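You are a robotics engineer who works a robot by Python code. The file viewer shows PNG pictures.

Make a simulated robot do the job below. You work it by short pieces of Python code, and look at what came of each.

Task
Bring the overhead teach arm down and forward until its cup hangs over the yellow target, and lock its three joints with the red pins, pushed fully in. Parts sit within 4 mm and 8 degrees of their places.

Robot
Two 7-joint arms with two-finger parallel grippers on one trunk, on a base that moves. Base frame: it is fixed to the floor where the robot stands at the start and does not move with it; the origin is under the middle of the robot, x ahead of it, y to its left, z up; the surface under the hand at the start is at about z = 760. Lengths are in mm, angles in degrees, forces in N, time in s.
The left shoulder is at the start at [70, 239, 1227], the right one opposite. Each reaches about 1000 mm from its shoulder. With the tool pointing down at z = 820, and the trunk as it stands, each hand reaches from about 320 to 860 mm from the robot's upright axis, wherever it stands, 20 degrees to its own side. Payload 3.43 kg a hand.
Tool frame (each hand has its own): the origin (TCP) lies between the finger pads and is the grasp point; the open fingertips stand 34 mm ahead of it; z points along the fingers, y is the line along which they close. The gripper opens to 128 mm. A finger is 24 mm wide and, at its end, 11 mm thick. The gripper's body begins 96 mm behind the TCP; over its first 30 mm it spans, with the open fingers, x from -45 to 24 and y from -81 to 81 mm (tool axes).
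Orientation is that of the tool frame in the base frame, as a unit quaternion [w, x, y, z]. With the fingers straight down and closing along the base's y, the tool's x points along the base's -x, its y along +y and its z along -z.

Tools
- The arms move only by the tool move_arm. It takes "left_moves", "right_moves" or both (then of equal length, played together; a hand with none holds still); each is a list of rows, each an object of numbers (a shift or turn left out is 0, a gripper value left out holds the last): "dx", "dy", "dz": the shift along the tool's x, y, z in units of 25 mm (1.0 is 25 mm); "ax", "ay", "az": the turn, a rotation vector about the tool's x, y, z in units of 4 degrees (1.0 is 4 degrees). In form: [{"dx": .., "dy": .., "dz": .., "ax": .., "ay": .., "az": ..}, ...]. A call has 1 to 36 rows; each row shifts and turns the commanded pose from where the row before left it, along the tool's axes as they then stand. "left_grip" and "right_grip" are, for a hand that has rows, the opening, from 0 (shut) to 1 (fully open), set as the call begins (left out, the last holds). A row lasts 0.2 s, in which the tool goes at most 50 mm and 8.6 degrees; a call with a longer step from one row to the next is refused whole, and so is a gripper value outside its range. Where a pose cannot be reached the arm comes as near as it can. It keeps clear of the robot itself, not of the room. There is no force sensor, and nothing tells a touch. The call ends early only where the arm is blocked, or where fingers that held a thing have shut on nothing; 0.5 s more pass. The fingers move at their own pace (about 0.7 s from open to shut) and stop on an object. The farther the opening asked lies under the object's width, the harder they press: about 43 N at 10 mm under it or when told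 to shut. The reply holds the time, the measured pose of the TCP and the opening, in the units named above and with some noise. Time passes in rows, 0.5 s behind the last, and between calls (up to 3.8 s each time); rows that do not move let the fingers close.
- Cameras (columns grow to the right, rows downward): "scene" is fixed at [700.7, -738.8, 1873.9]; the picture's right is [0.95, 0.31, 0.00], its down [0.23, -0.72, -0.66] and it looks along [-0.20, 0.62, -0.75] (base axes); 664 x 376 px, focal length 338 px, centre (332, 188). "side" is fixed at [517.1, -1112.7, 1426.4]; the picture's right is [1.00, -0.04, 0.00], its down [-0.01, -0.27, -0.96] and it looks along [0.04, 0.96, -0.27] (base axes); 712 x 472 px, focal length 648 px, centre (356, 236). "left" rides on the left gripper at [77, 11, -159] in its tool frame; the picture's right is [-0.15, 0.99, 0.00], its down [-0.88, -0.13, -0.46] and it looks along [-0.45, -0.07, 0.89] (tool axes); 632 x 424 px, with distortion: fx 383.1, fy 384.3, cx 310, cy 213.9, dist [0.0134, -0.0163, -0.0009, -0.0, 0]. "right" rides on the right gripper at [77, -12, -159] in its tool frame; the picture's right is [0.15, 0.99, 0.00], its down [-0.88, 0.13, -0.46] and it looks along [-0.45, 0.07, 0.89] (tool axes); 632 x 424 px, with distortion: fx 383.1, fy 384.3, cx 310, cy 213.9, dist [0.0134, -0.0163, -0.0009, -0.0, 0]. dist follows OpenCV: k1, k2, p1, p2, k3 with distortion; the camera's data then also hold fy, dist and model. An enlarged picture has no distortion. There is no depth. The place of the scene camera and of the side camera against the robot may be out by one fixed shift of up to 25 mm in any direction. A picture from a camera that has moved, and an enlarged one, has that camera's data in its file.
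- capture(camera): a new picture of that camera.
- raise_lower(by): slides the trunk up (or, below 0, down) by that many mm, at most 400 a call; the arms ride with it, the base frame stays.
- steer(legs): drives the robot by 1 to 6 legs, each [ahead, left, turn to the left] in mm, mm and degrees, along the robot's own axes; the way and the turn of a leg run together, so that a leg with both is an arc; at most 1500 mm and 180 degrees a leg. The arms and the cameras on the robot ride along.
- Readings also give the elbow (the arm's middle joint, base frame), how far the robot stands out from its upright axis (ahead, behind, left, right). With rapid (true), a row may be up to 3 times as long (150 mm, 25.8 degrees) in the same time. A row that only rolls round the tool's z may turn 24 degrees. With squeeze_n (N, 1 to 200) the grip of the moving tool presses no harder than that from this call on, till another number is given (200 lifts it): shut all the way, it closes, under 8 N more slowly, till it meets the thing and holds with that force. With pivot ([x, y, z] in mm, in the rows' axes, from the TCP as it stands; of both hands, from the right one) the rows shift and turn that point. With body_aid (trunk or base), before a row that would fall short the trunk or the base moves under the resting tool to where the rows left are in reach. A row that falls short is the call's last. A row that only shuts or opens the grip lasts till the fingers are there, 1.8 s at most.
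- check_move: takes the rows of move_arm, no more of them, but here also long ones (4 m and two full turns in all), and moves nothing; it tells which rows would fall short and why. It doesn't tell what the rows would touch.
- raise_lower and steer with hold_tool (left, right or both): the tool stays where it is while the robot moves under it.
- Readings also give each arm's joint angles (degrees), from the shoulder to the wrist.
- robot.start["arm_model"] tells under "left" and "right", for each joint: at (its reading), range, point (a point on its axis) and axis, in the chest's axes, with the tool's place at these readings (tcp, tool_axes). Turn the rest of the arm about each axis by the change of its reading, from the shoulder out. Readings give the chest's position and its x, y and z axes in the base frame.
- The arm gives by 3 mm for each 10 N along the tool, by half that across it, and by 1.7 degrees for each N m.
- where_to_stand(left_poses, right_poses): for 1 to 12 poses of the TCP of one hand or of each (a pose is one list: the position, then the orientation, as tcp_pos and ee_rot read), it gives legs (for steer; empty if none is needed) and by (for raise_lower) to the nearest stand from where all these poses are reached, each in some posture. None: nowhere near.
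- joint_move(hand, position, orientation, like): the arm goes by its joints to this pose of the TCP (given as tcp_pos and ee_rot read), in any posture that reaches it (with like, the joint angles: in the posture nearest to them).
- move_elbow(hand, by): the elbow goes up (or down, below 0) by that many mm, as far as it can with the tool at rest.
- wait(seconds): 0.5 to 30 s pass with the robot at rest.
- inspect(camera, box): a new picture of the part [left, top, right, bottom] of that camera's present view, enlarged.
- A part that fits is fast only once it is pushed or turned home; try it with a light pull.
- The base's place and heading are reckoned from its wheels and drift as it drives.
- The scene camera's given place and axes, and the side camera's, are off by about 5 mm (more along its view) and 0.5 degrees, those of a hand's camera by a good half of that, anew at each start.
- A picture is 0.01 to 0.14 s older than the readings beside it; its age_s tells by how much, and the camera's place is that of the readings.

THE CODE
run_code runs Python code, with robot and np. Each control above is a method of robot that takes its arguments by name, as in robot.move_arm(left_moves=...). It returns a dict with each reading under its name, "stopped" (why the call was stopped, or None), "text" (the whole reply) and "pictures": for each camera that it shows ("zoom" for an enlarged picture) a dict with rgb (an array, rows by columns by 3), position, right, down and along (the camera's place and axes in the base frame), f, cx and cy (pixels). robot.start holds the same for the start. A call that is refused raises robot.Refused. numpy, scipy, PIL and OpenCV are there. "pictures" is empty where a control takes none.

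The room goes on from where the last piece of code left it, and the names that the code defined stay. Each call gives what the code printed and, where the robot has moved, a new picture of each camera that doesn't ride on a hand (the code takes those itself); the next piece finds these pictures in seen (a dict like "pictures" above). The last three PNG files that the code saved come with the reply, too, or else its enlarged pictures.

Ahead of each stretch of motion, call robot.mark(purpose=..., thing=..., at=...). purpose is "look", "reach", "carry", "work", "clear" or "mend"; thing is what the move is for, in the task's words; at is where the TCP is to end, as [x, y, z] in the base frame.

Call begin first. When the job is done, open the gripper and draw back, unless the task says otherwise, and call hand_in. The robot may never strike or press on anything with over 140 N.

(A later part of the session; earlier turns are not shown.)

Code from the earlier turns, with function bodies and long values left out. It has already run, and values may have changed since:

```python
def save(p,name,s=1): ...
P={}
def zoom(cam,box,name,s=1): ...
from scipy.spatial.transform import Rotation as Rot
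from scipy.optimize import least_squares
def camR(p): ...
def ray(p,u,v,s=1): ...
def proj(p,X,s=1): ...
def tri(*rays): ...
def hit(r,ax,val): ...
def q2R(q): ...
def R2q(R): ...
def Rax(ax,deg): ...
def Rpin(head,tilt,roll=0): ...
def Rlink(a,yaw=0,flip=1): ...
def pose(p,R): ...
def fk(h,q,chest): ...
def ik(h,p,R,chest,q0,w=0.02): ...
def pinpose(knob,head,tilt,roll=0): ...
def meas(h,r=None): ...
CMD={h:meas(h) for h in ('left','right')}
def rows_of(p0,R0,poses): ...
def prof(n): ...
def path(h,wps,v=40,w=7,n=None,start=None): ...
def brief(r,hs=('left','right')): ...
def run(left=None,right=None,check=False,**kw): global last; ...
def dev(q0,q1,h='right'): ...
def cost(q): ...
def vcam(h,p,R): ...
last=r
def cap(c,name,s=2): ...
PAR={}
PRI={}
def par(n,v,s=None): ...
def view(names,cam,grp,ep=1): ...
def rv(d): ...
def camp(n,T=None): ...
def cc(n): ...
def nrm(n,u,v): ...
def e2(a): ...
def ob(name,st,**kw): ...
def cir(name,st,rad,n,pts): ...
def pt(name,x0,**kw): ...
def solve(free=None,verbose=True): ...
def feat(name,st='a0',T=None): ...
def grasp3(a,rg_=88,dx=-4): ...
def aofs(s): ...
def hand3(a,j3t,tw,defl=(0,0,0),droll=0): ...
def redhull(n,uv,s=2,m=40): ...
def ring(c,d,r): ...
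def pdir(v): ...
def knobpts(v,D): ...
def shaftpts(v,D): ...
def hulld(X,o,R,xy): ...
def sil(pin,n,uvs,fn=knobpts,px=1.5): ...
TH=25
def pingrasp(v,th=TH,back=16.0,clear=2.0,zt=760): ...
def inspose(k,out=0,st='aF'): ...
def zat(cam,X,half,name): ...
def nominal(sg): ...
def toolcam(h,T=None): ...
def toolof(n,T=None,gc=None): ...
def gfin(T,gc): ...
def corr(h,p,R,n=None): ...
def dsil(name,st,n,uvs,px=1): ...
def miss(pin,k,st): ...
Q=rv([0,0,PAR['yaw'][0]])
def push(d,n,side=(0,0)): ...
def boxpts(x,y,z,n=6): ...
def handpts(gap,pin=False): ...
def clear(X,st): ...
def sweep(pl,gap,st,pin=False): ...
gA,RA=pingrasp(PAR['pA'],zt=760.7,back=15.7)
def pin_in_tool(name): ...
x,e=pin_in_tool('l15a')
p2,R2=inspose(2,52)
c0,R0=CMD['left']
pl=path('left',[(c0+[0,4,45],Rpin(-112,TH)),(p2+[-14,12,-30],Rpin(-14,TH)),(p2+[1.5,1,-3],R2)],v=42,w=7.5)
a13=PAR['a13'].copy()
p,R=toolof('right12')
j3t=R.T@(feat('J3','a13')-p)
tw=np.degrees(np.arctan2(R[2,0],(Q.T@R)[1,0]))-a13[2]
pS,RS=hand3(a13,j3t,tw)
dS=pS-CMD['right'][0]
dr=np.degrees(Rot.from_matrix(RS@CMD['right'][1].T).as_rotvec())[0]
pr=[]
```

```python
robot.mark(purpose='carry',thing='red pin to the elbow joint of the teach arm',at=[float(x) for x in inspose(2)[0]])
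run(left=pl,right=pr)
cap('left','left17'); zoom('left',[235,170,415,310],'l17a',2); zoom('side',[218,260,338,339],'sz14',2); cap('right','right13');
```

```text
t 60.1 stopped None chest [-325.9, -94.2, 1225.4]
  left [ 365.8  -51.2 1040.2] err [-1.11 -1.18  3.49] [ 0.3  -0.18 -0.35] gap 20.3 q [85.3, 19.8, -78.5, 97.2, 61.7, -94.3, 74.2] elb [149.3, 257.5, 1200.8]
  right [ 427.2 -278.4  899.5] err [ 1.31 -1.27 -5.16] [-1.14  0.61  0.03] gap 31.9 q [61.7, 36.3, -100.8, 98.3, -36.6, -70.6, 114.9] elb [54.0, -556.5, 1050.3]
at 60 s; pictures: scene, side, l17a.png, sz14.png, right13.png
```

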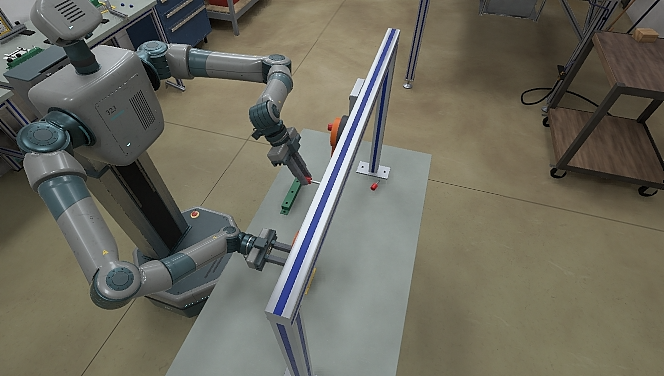

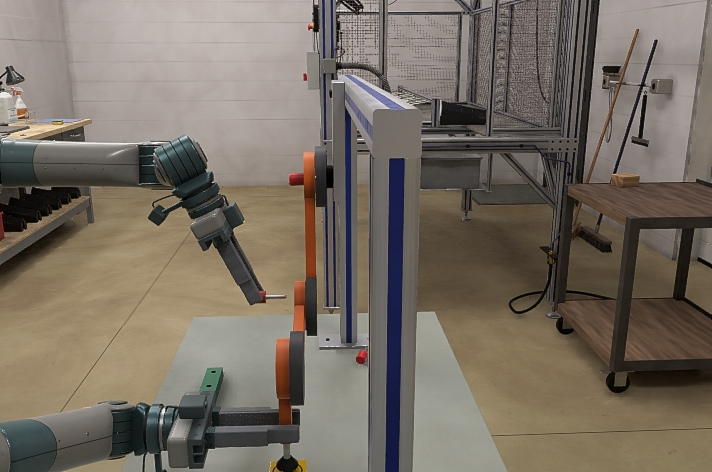

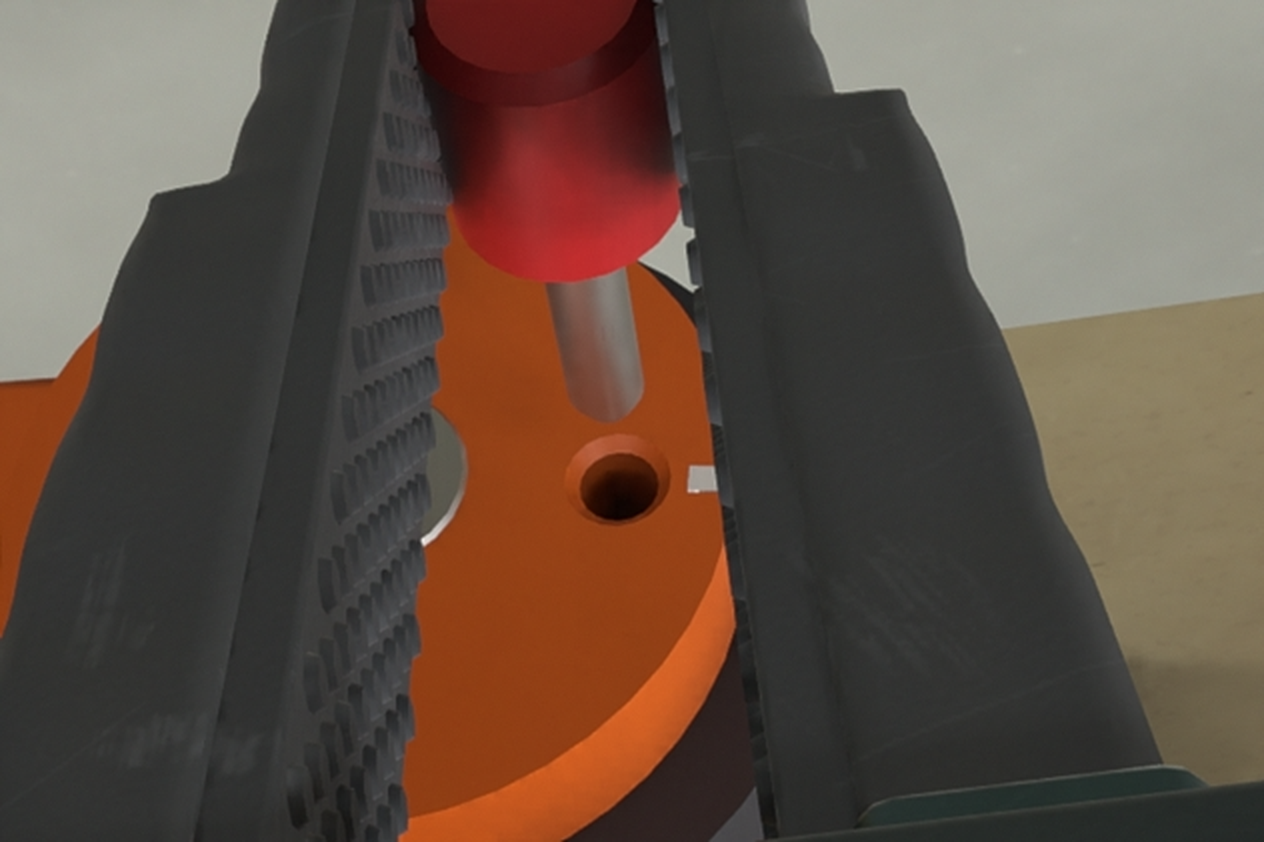

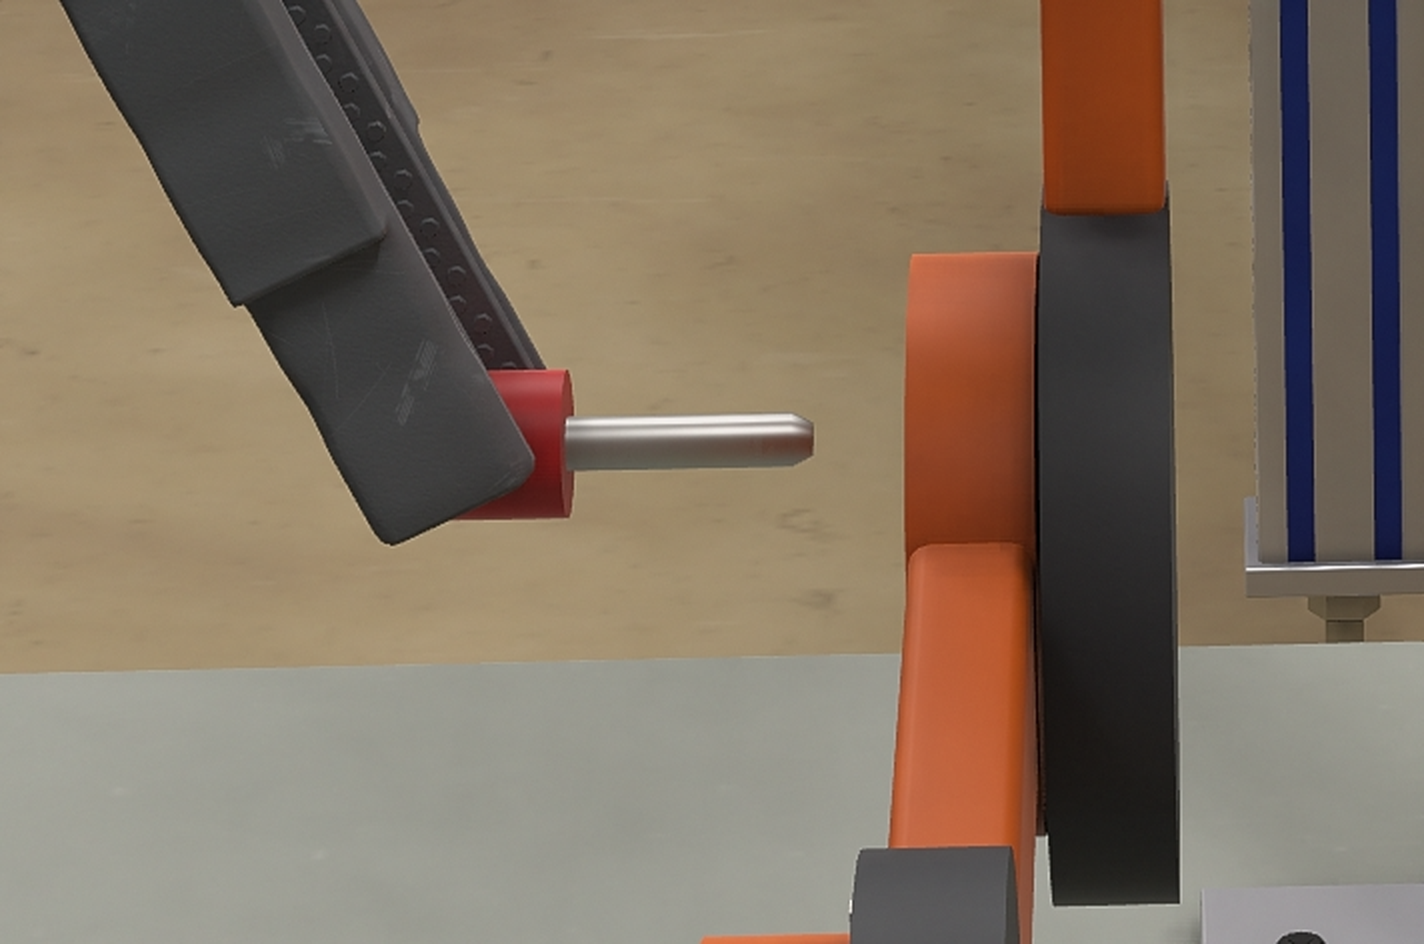

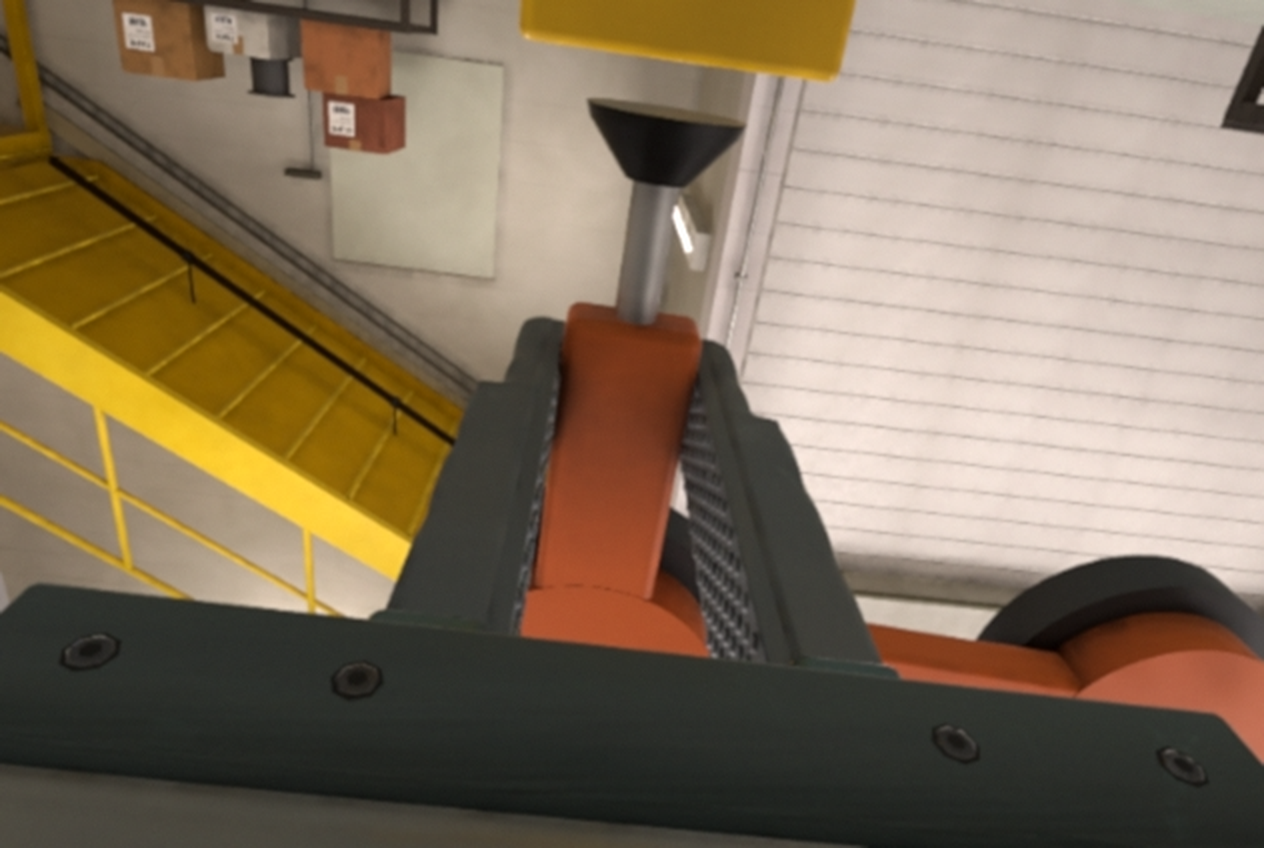

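```python
view(['left17','l17a'],'left','l17'); view(['right13'],'right','r13'); view(['sz14'],'side','s',0)
par('a14',[-105,-175,-90])
ob('H2','a14',l17a=(618,480)); ob('U3','a14',right13=(666,111)); cir('J3','a14','Ro','right13',[(535,588),(590,586),(650,598),(697,627)]); cir('J2','a14','Ro','right13',[(1085,692),(1140,660),(1200,651),(1258,658)])
cir('J2','a14','Ro','l17a',[(640,262),(690,320),(722,545),(670,660),(560,765),(420,814),(60,375),(98,327)])
dsil('J2','a14','sz14',[(970,253),(904,430)]); dsil('G2','a14','sz14',[(1115,904)]); dsil('G3','a14','sz14',[(930,848)]); dsil('J3','a14','sz14',[(780,936)])
par('q3',[395,-51,1015,1,0],[50,50,50,1,3])
sil('q3','sz14',[(500,370),(562,370),(575,445),(562,517),(470,519)],knobpts,1); sil('q3','sz14',[(575,417),(680,415),(790,413),(814,439),(790,466),(680,468),(575,470)],shaftpts,1)
sil('q3','l17a',[(462,232),(485,258),(525,277),(570,282),(620,270),(658,245),(678,213)],knobpts,1.5); sil('q3','l17a',[(547,286),(559,345),(572,400),(610,423),(644,388),(635,328),(626,272)],shaftpts,1.5)
solve(verbose=['J1','yaw','a14','lock','q3','g_l17','g_r13','tgt','m_side']); miss('q3',2,'a14'); print(np.diff(PAR['a14']),feat('U3','a14')-PAR['tgt'])
save(P['left17'],'left17b.png',2)
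```

```text
m_side [-0.16  6.6  -5.54  0.2   0.07  0.09] +- [2.45 1.53 1.58 0.14 0.17 0.14]
J1 [ 464.41  -20.56 1220.35] +- [0.41 0.31 0.45]
yaw [1.12] +- [0.07]
lock [-104.93  -70.07   84.52] +- [0.5  0.41 0.35]
tgt [ 440.51 -277.    822.67] +- [0.56 0.44 0.5 ]
g_l17 [ 0.07  0.14 -0.07 -0.03  0.01 -0.  ] +- [0.36 0.33 0.38 0.08 0.09 0.1 ]
g_r13 [ 0.02  0.03  0.04 -0.01  0.01  0.02] +- [0.37 0.34 0.34 0.08 0.08 0.08]
a14 [-105.14 -175.44  -89.78] +- [0.14 0.1  0.2 ]
q3 [ 393.9   -49.54 1013.54    0.38    0.17] +- [0.39 0.45 0.45 0.38 0.34]
rms 0.4713989759962668 bad [] []
tip-hole [-16.15   0.94   0.89] knobface-hole [-52.15   1.41   0.79] yaw err -0.7413078976949112 pitch 0.16788110714649188
[-70.3   85.65] [ 0.6  -0.41  9.77]
at 60 s; pictures: left17b.png
```

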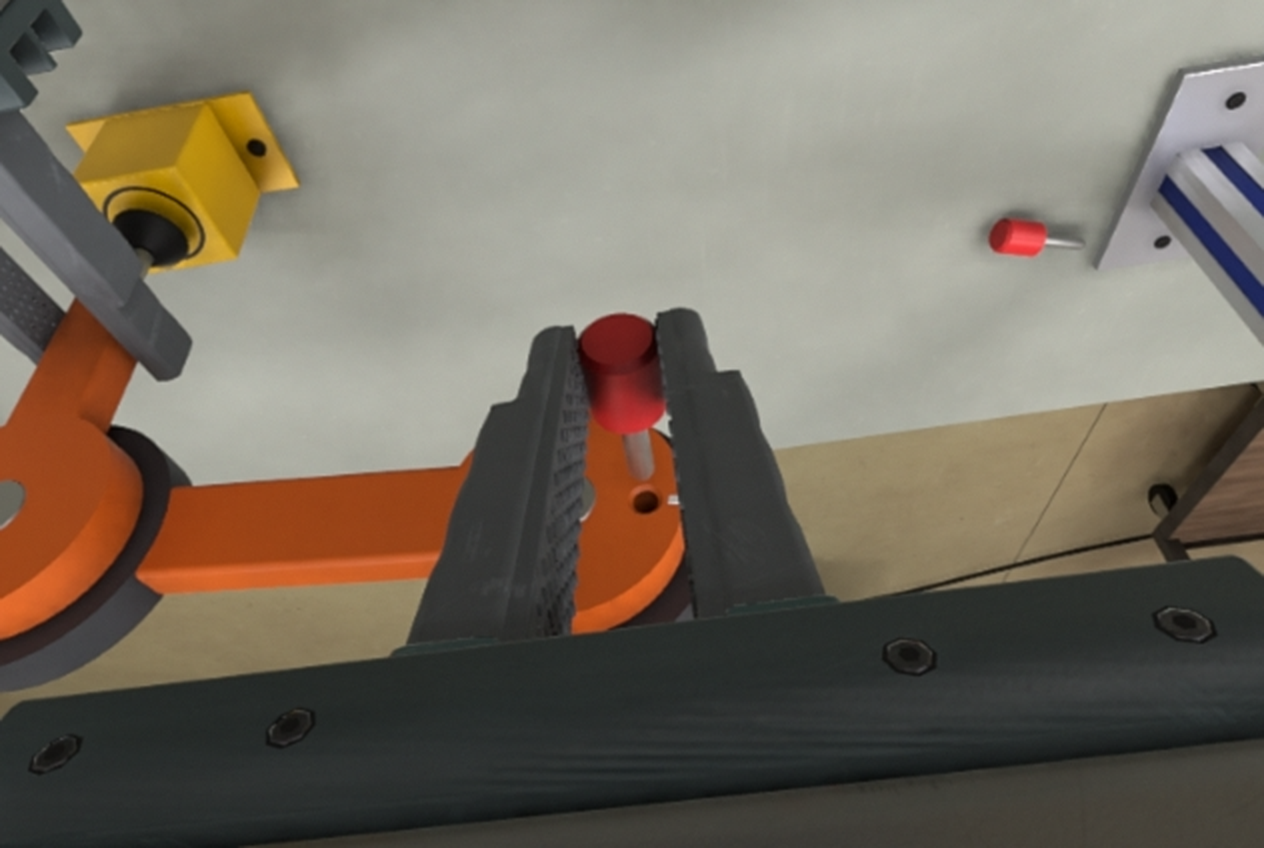

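```python
Q=rv([0,0,PAR['yaw'][0]])
def aligned(pin,k,st,gain=0.8):
    v=PAR[pin]; H=feat('H%d'%k,st); Q=rv([0,0,PAR['yaw'][0]]); d=pdir(v); tip=v[:3]+d*36
    M=Rot.from_rotvec(np.cross(d,Q[:,0])*gain).as_matrix(); c,R=CMD['left']
    return lambda depth:(H+Q[:,0]*depth+M@(c-tip),M@R)
at=aligned('q3',2,'a14')
robot.mark(purpose='work',thing='red pin: push it fully into the elbow joint',at=[float(x) for x in at(36)[0]])
e0=meas('left')[0]-CMD['left'][0]
run(left=path('left',[at(-6),at(6)],v=6)); e=meas('left')[0]-CMD['left'][0]-e0; print(e)
if e[0]>-2.2:
    run(left=path('left',[at(27)],v=6)); e=meas('left')[0]-CMD['left'][0]-e0; print(e)
zoom('left',[235,170,415,310],'l18a',2); zoom('side',[218,260,338,339],'sz15',2);
```

```text
t 62.0 stopped None chest [-326.0, -94.3, 1225.4]
  left [ 388.1  -51.1 1038.3] err [-1.04  0.08  2.34] [ 0.13 -0.31 -0.16] gap 20.3 q [85.4, 18.5, -78.3, 92.3, 61.4, -92.9, 71.7] elb [151.4, 253.2, 1199.5]
[ 0.07  1.26 -1.15]
t 63.7 stopped None chest [-325.6, -93.9, 1225.3]
  left [ 409.1  -52.7 1040.5] err [-1.03 -1.93  4.54] [ 0.1  -0.09 -0.04] gap 20.3 q [85.5, 17.4, -78.0, 87.6, 61.3, -91.4, 68.3] elb [155.1, 247.3, 1202.4]
[ 0.08 -0.76  1.05]
at 64 s; pictures: scene, side, l18a.png, sz15.png
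```

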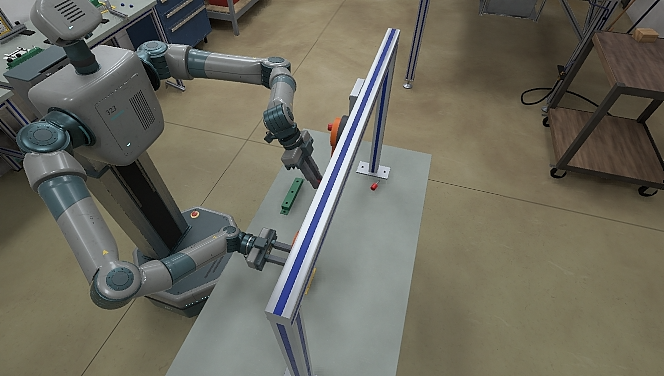

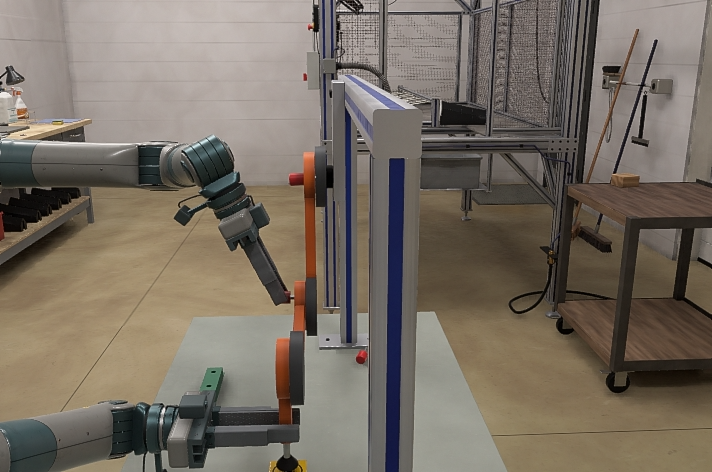

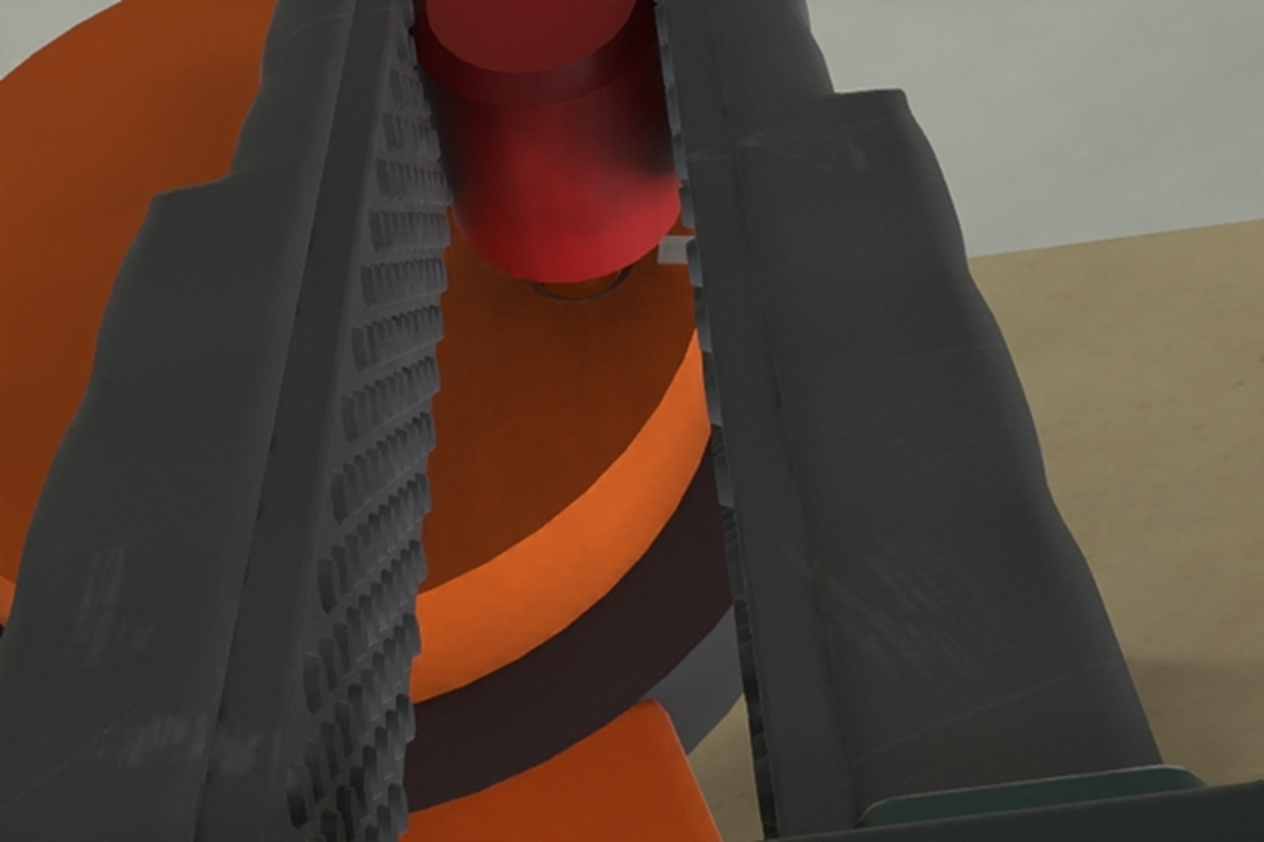

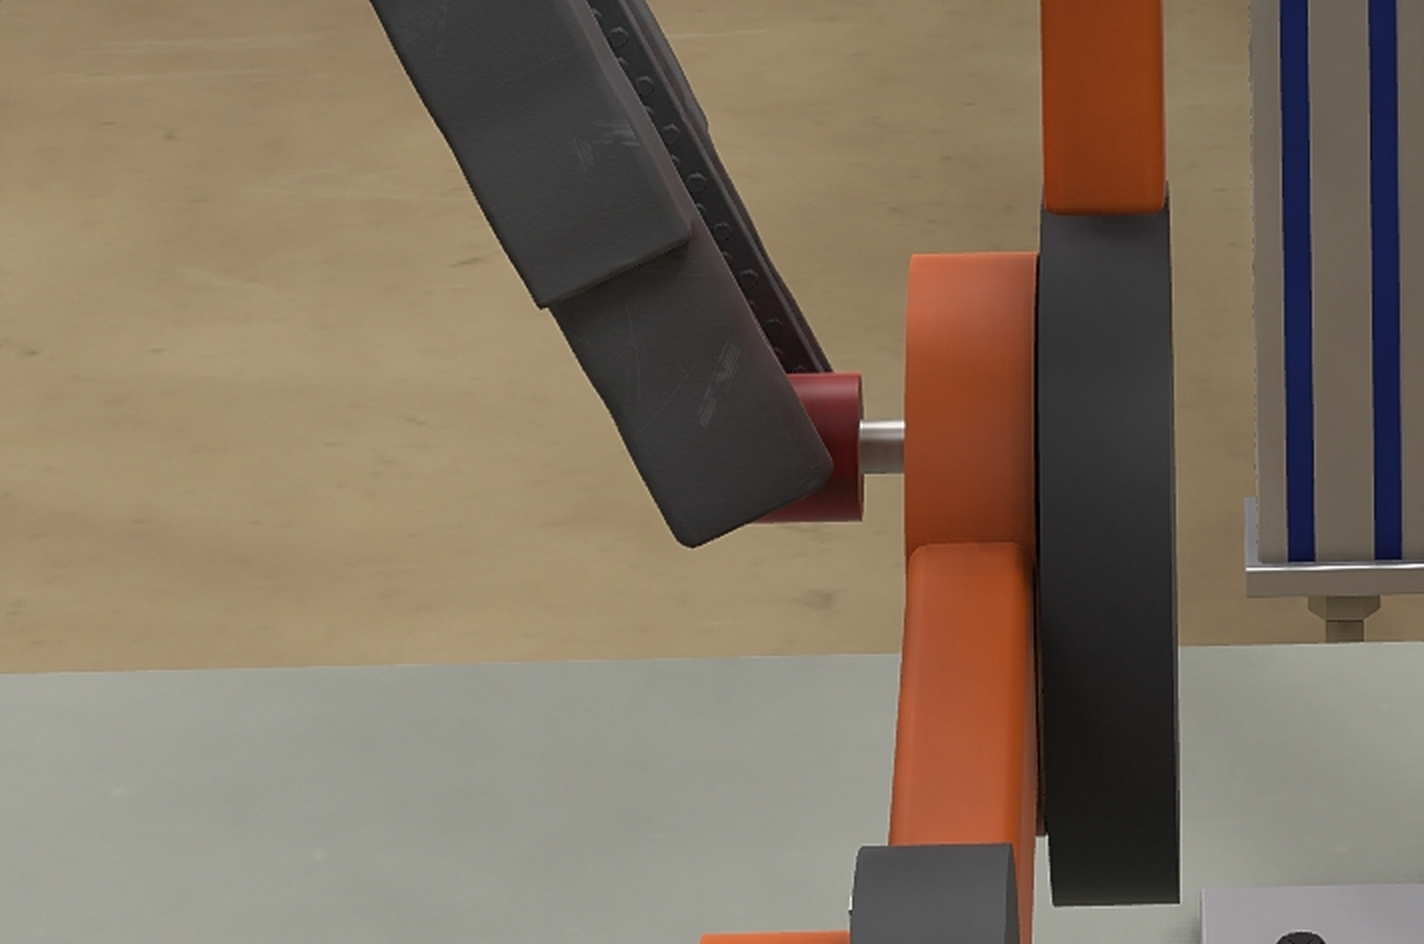

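```python
push(13.3,4); zoom('side',[218,260,338,339],'sz16',2)
push(-6.3,2); zoom('side',[218,260,338,339],'sz17',2); brief(last,['right']); cap('right','right14');
```

```text
t 64.8 stopped None chest [-327.2, -93.2, 1225.9]
  left [ 418.1  -51.  1039.8] err [-5.33 -0.49  3.84] [ 0.04  0.16 -0.29] gap 20.3 q [85.5, 16.7, -77.9, 84.9, 61.4, -90.6, 66.4] elb [153.4, 237.1, 1200.2]
went 9.0 of 13.3
t 65.7 stopped None chest [-325.8, -94.7, 1226.2]
  left [ 415.3  -51.3 1040.3] err [-1.83 -0.67  4.34] [ 0.11 -0.31 -0.04] gap 20.3 q [85.8, 17.1, -78.8, 86.1, 61.4, -90.3, 67.7] elb [155.0, 244.3, 1202.8]
went -2.8 of -6.3
t 65.7 stopped None chest [-325.8, -94.7, 1226.2]
  right [ 426.  -277.9  900.5] err [ 0.11 -0.77 -4.16] [-0.81  0.45  0.03] gap 31.9 q [61.6, 36.2, -100.7, 98.2, -36.8, -70.6, 115.3] elb [54.0, -556.5, 1050.3]
at 66 s; pictures: scene, side, sz16.png, sz17.png, right14.png
```

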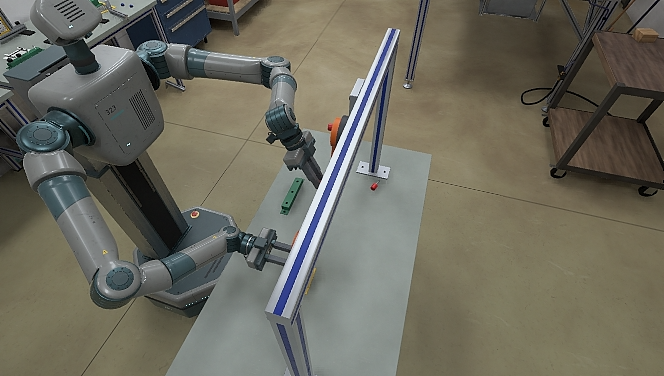

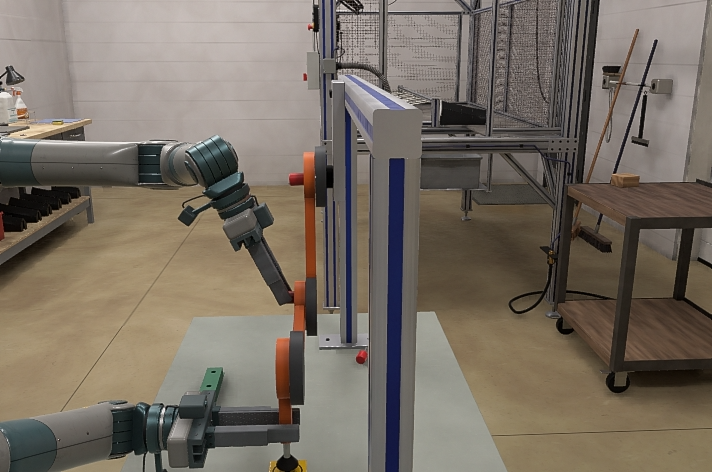

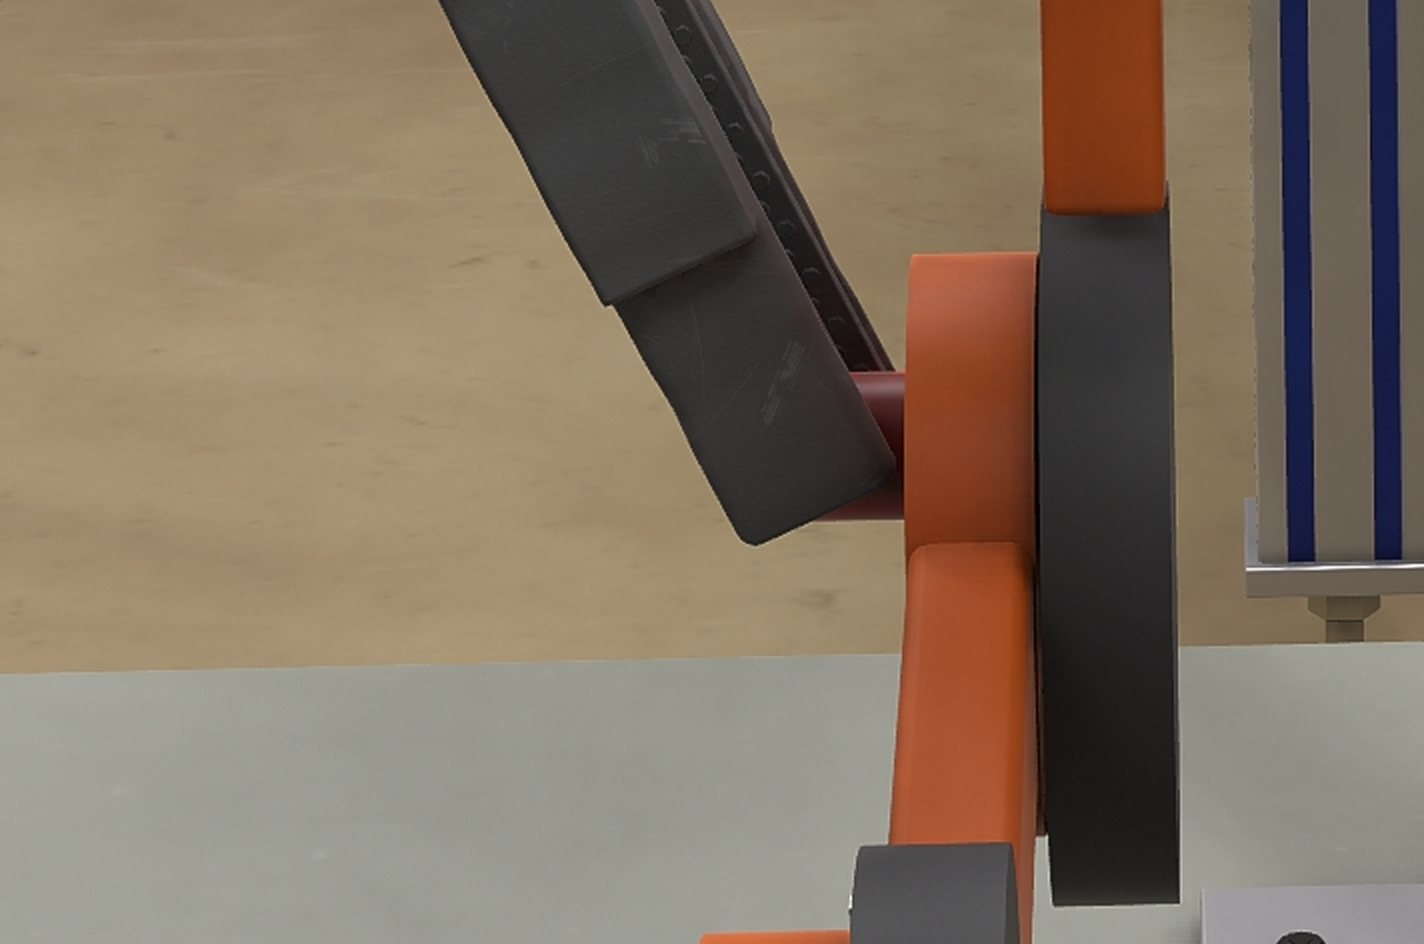

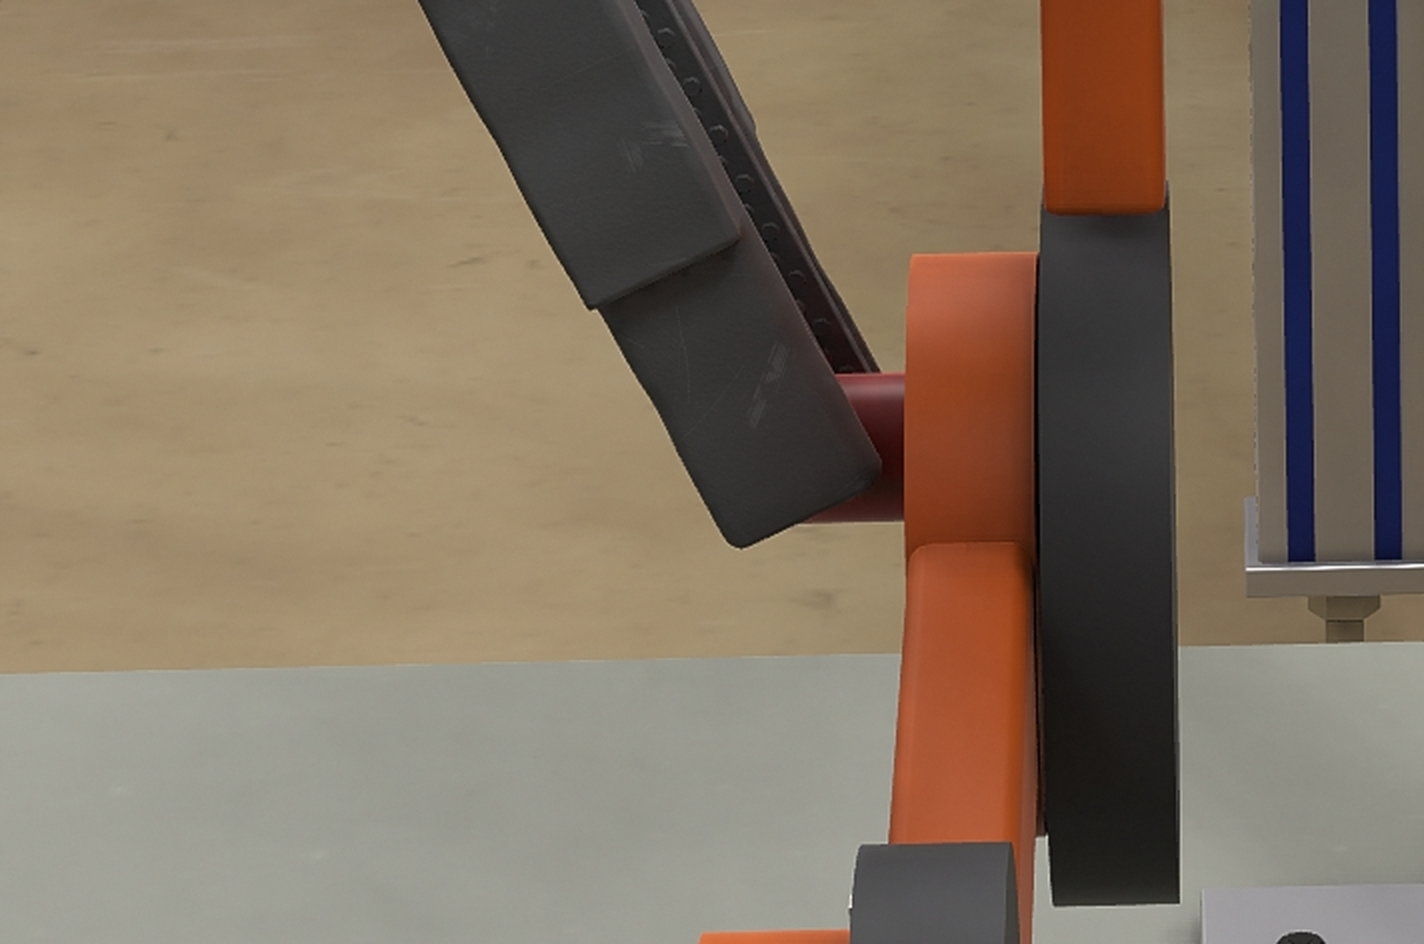

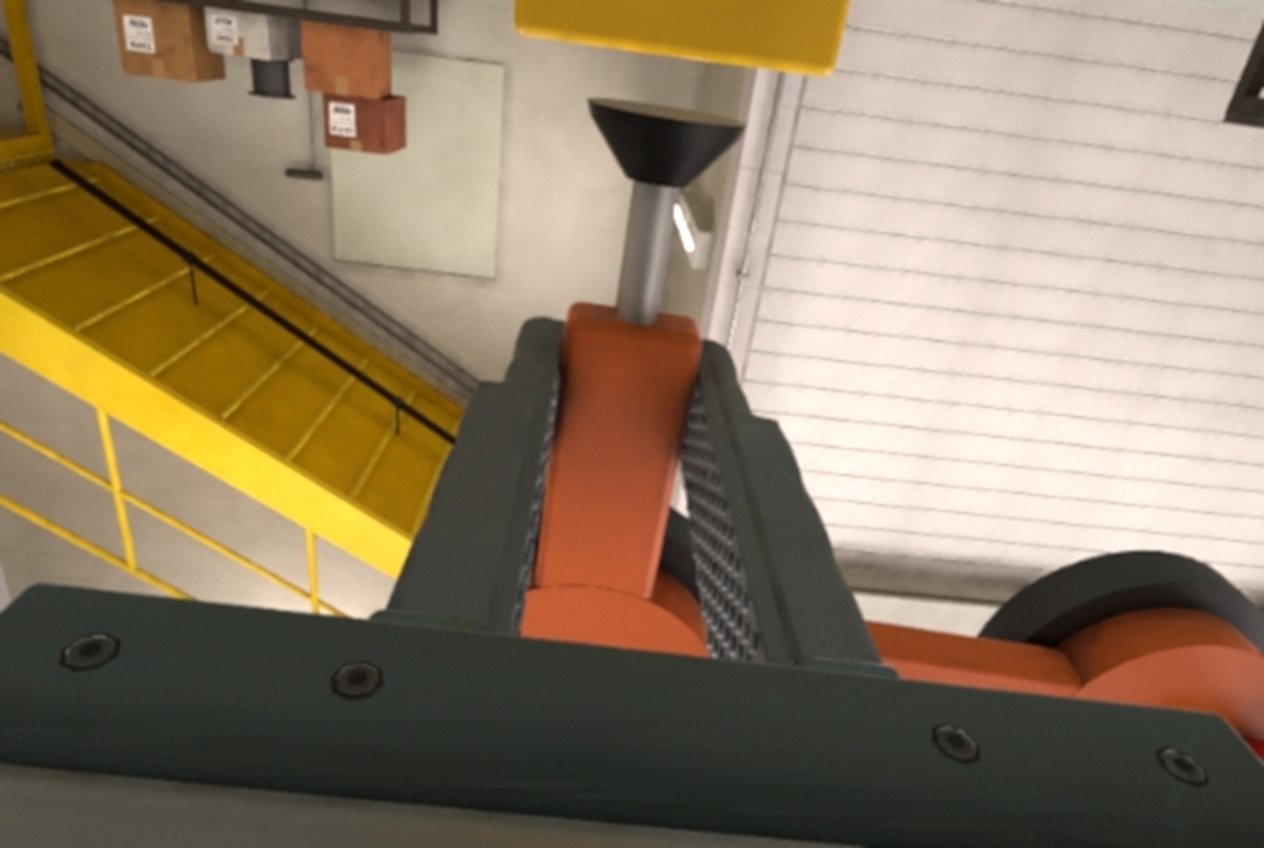

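```python
push(12,4); zoom('side',[218,260,338,339],'sz18',2)
push(-11.5,3); zoom('side',[218,260,338,339],'sz19',2); zoom('side',[228,137,348,216],'sz20',2);
```

```text
t 66.9 stopped None chest [-330.6, -93.5, 1228.0]
  left [ 418.   -51.7 1040.5] err [-11.13  -1.3    4.54] [ 0.16  1.08 -0.38] gap 20.3 q [85.9, 16.3, -78.5, 83.4, 62.7, -90.2, 65.6] elb [155.0, 237.5, 1206.9]
went 2.7 of 12
t 68.0 stopped None chest [-326.5, -93.4, 1227.0]
  left [ 417.3  -51.6 1038.4] err [-0.33 -0.98  2.44] [ 0.02 -0.2  -0.18] gap 20.3 q [85.6, 17.0, -78.5, 85.9, 61.3, -90.4, 67.4] elb [157.7, 241.9, 1202.1]
went -0.7 of -11.5
at 68 s; pictures: scene, side, sz18.png, sz19.png, sz20.png
```

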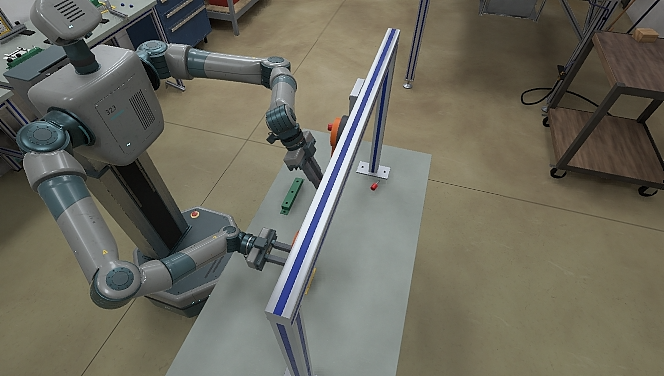

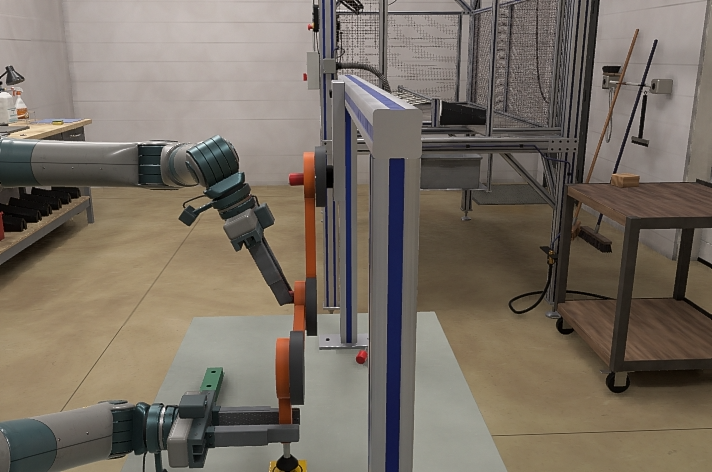

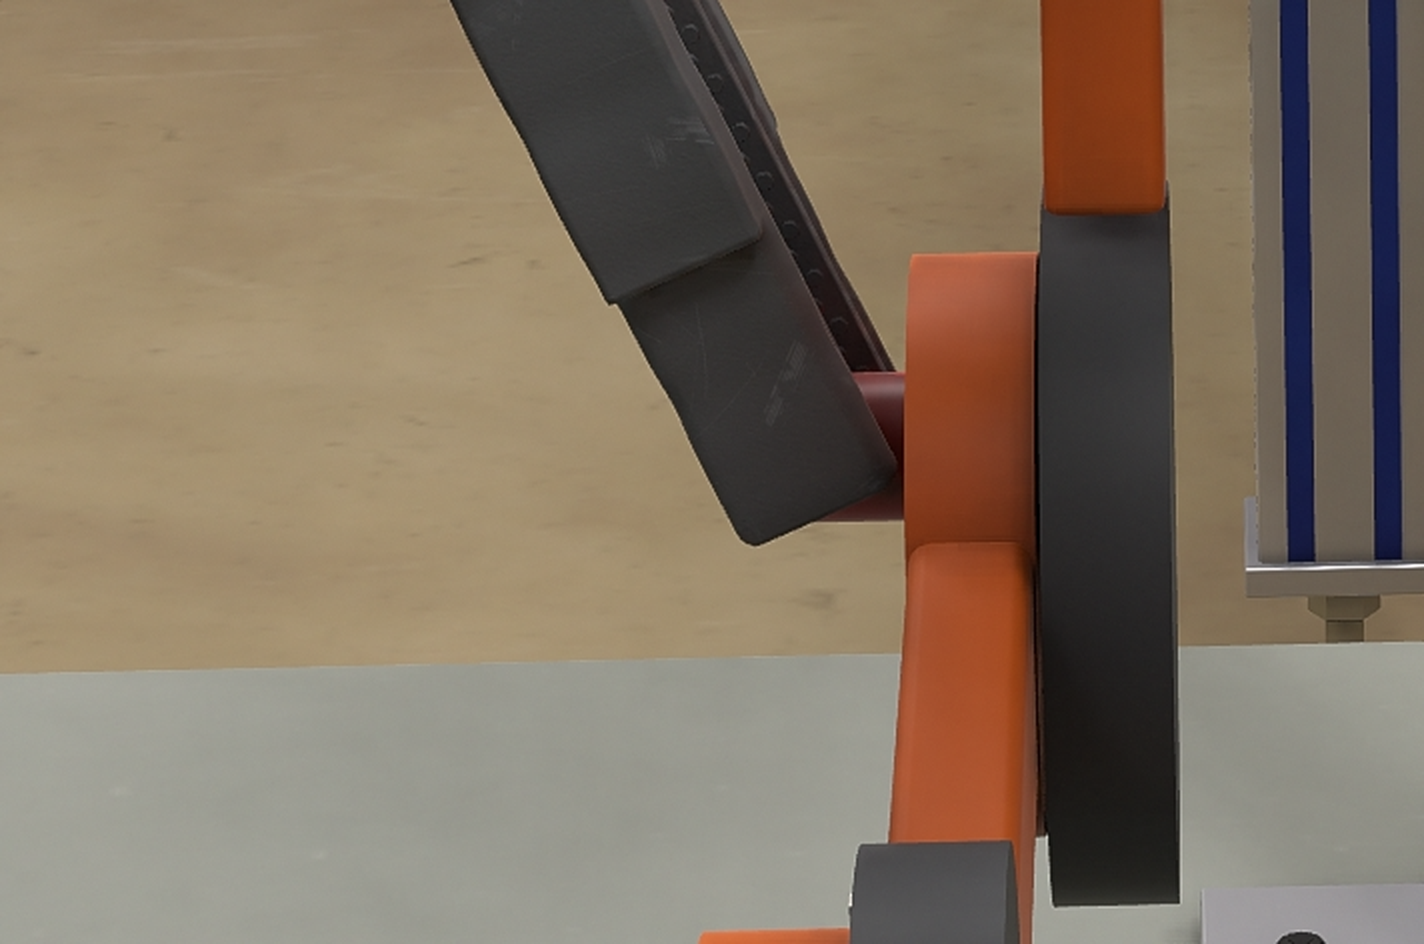

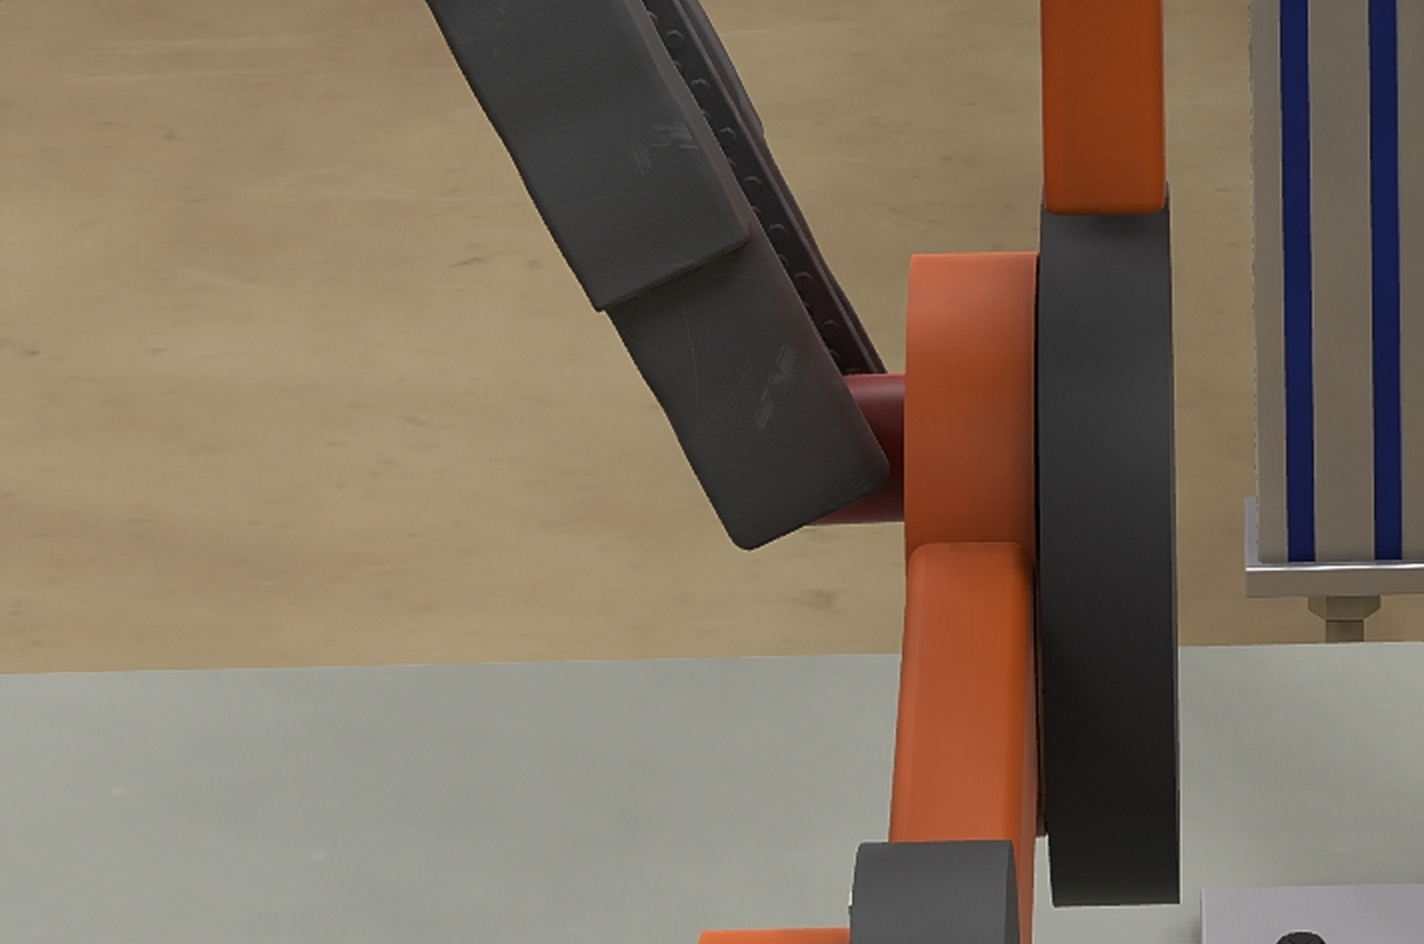

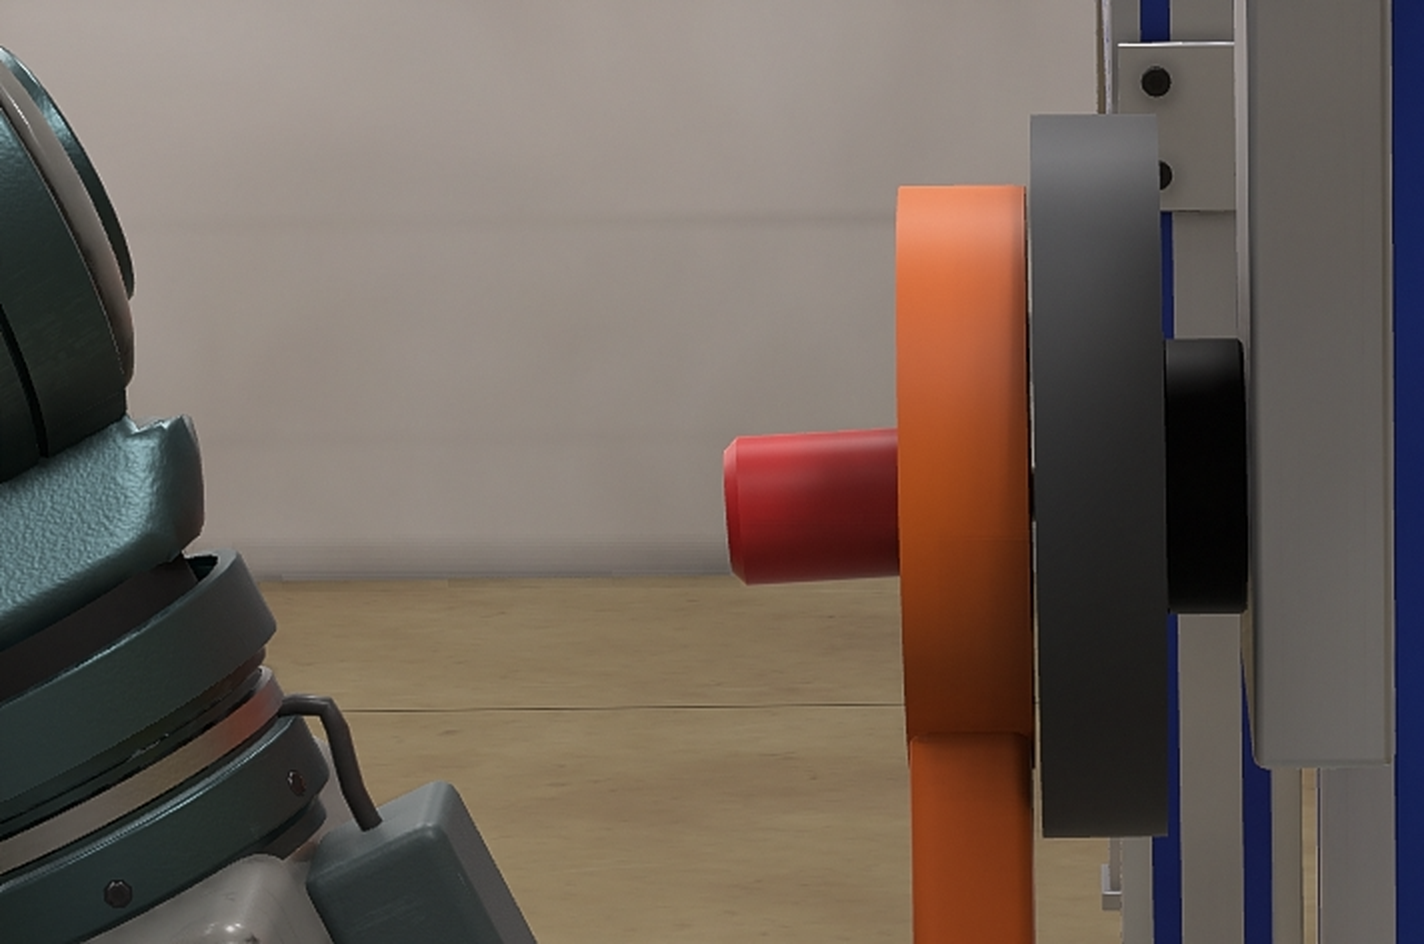

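```python
c,R=CMD['right']
pr=path('right',[(c+[0.5,-2.6,-6.3],Rax(Q[:,0],-2.3)@R)],n=3)
pl=path('left',[(CMD['left'][0]+Q@[3.2,0,0],CMD['left'][1])],n=3)
run(left=pl,right=pr)
robot.mark(purpose='clear',thing='red pin in the elbow joint',at=[float(x) for x in CMD['left'][0]+[-55,5,8]])
run(left=[CMD['left']],left_grip=0.46); brief(last,['right']); PINNED=[1,2]
zoom('left',[235,150,415,290],'l19a',2); zoom('side',[218,260,338,339],'sz21',2); cap('right','right15');
```

```text
t 68.9 stopped None chest [-328.9, -92.7, 1227.0]
  left [ 417.7  -51.3 1038.9] err [-3.13 -0.74  2.94] [-0.07  0.04 -0.32] gap 20.3 q [85.6, 16.8, -78.4, 85.0, 61.6, -90.2, 66.6] elb [154.0, 241.8, 1202.4]
  right [ 428.  -280.   900.4] err [ 1.61 -0.27  2.04] [ 0.11  0.32 -0.06] gap 31.9 q [61.6, 36.2, -100.8, 97.8, -36.9, -70.3, 114.3] elb [52.1, -560.4, 1049.7]
t 70.1 stopped None chest [-328.7, -92.3, 1226.9]
  left [ 418.2  -51.6 1040. ] err [-2.63 -1.04  4.04] [ 0.13 -0.2  -0.16] gap 59.5 q [85.6, 16.8, -78.5, 85.0, 61.2, -90.1, 66.8] elb [156.4, 240.5, 1201.2]
t 70.1 stopped None chest [-328.7, -92.3, 1226.9]
  right [ 427.3 -279.1  898.6] err [0.91 0.63 0.24] [0.03 0.49 0.02] gap 31.9 q [61.5, 36.2, -100.8, 97.7, -37.0, -70.3, 114.3] elb [55.1, -557.8, 1048.5]
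at 70 s; pictures: scene, side, l19a.png, sz21.png, right15.png
```

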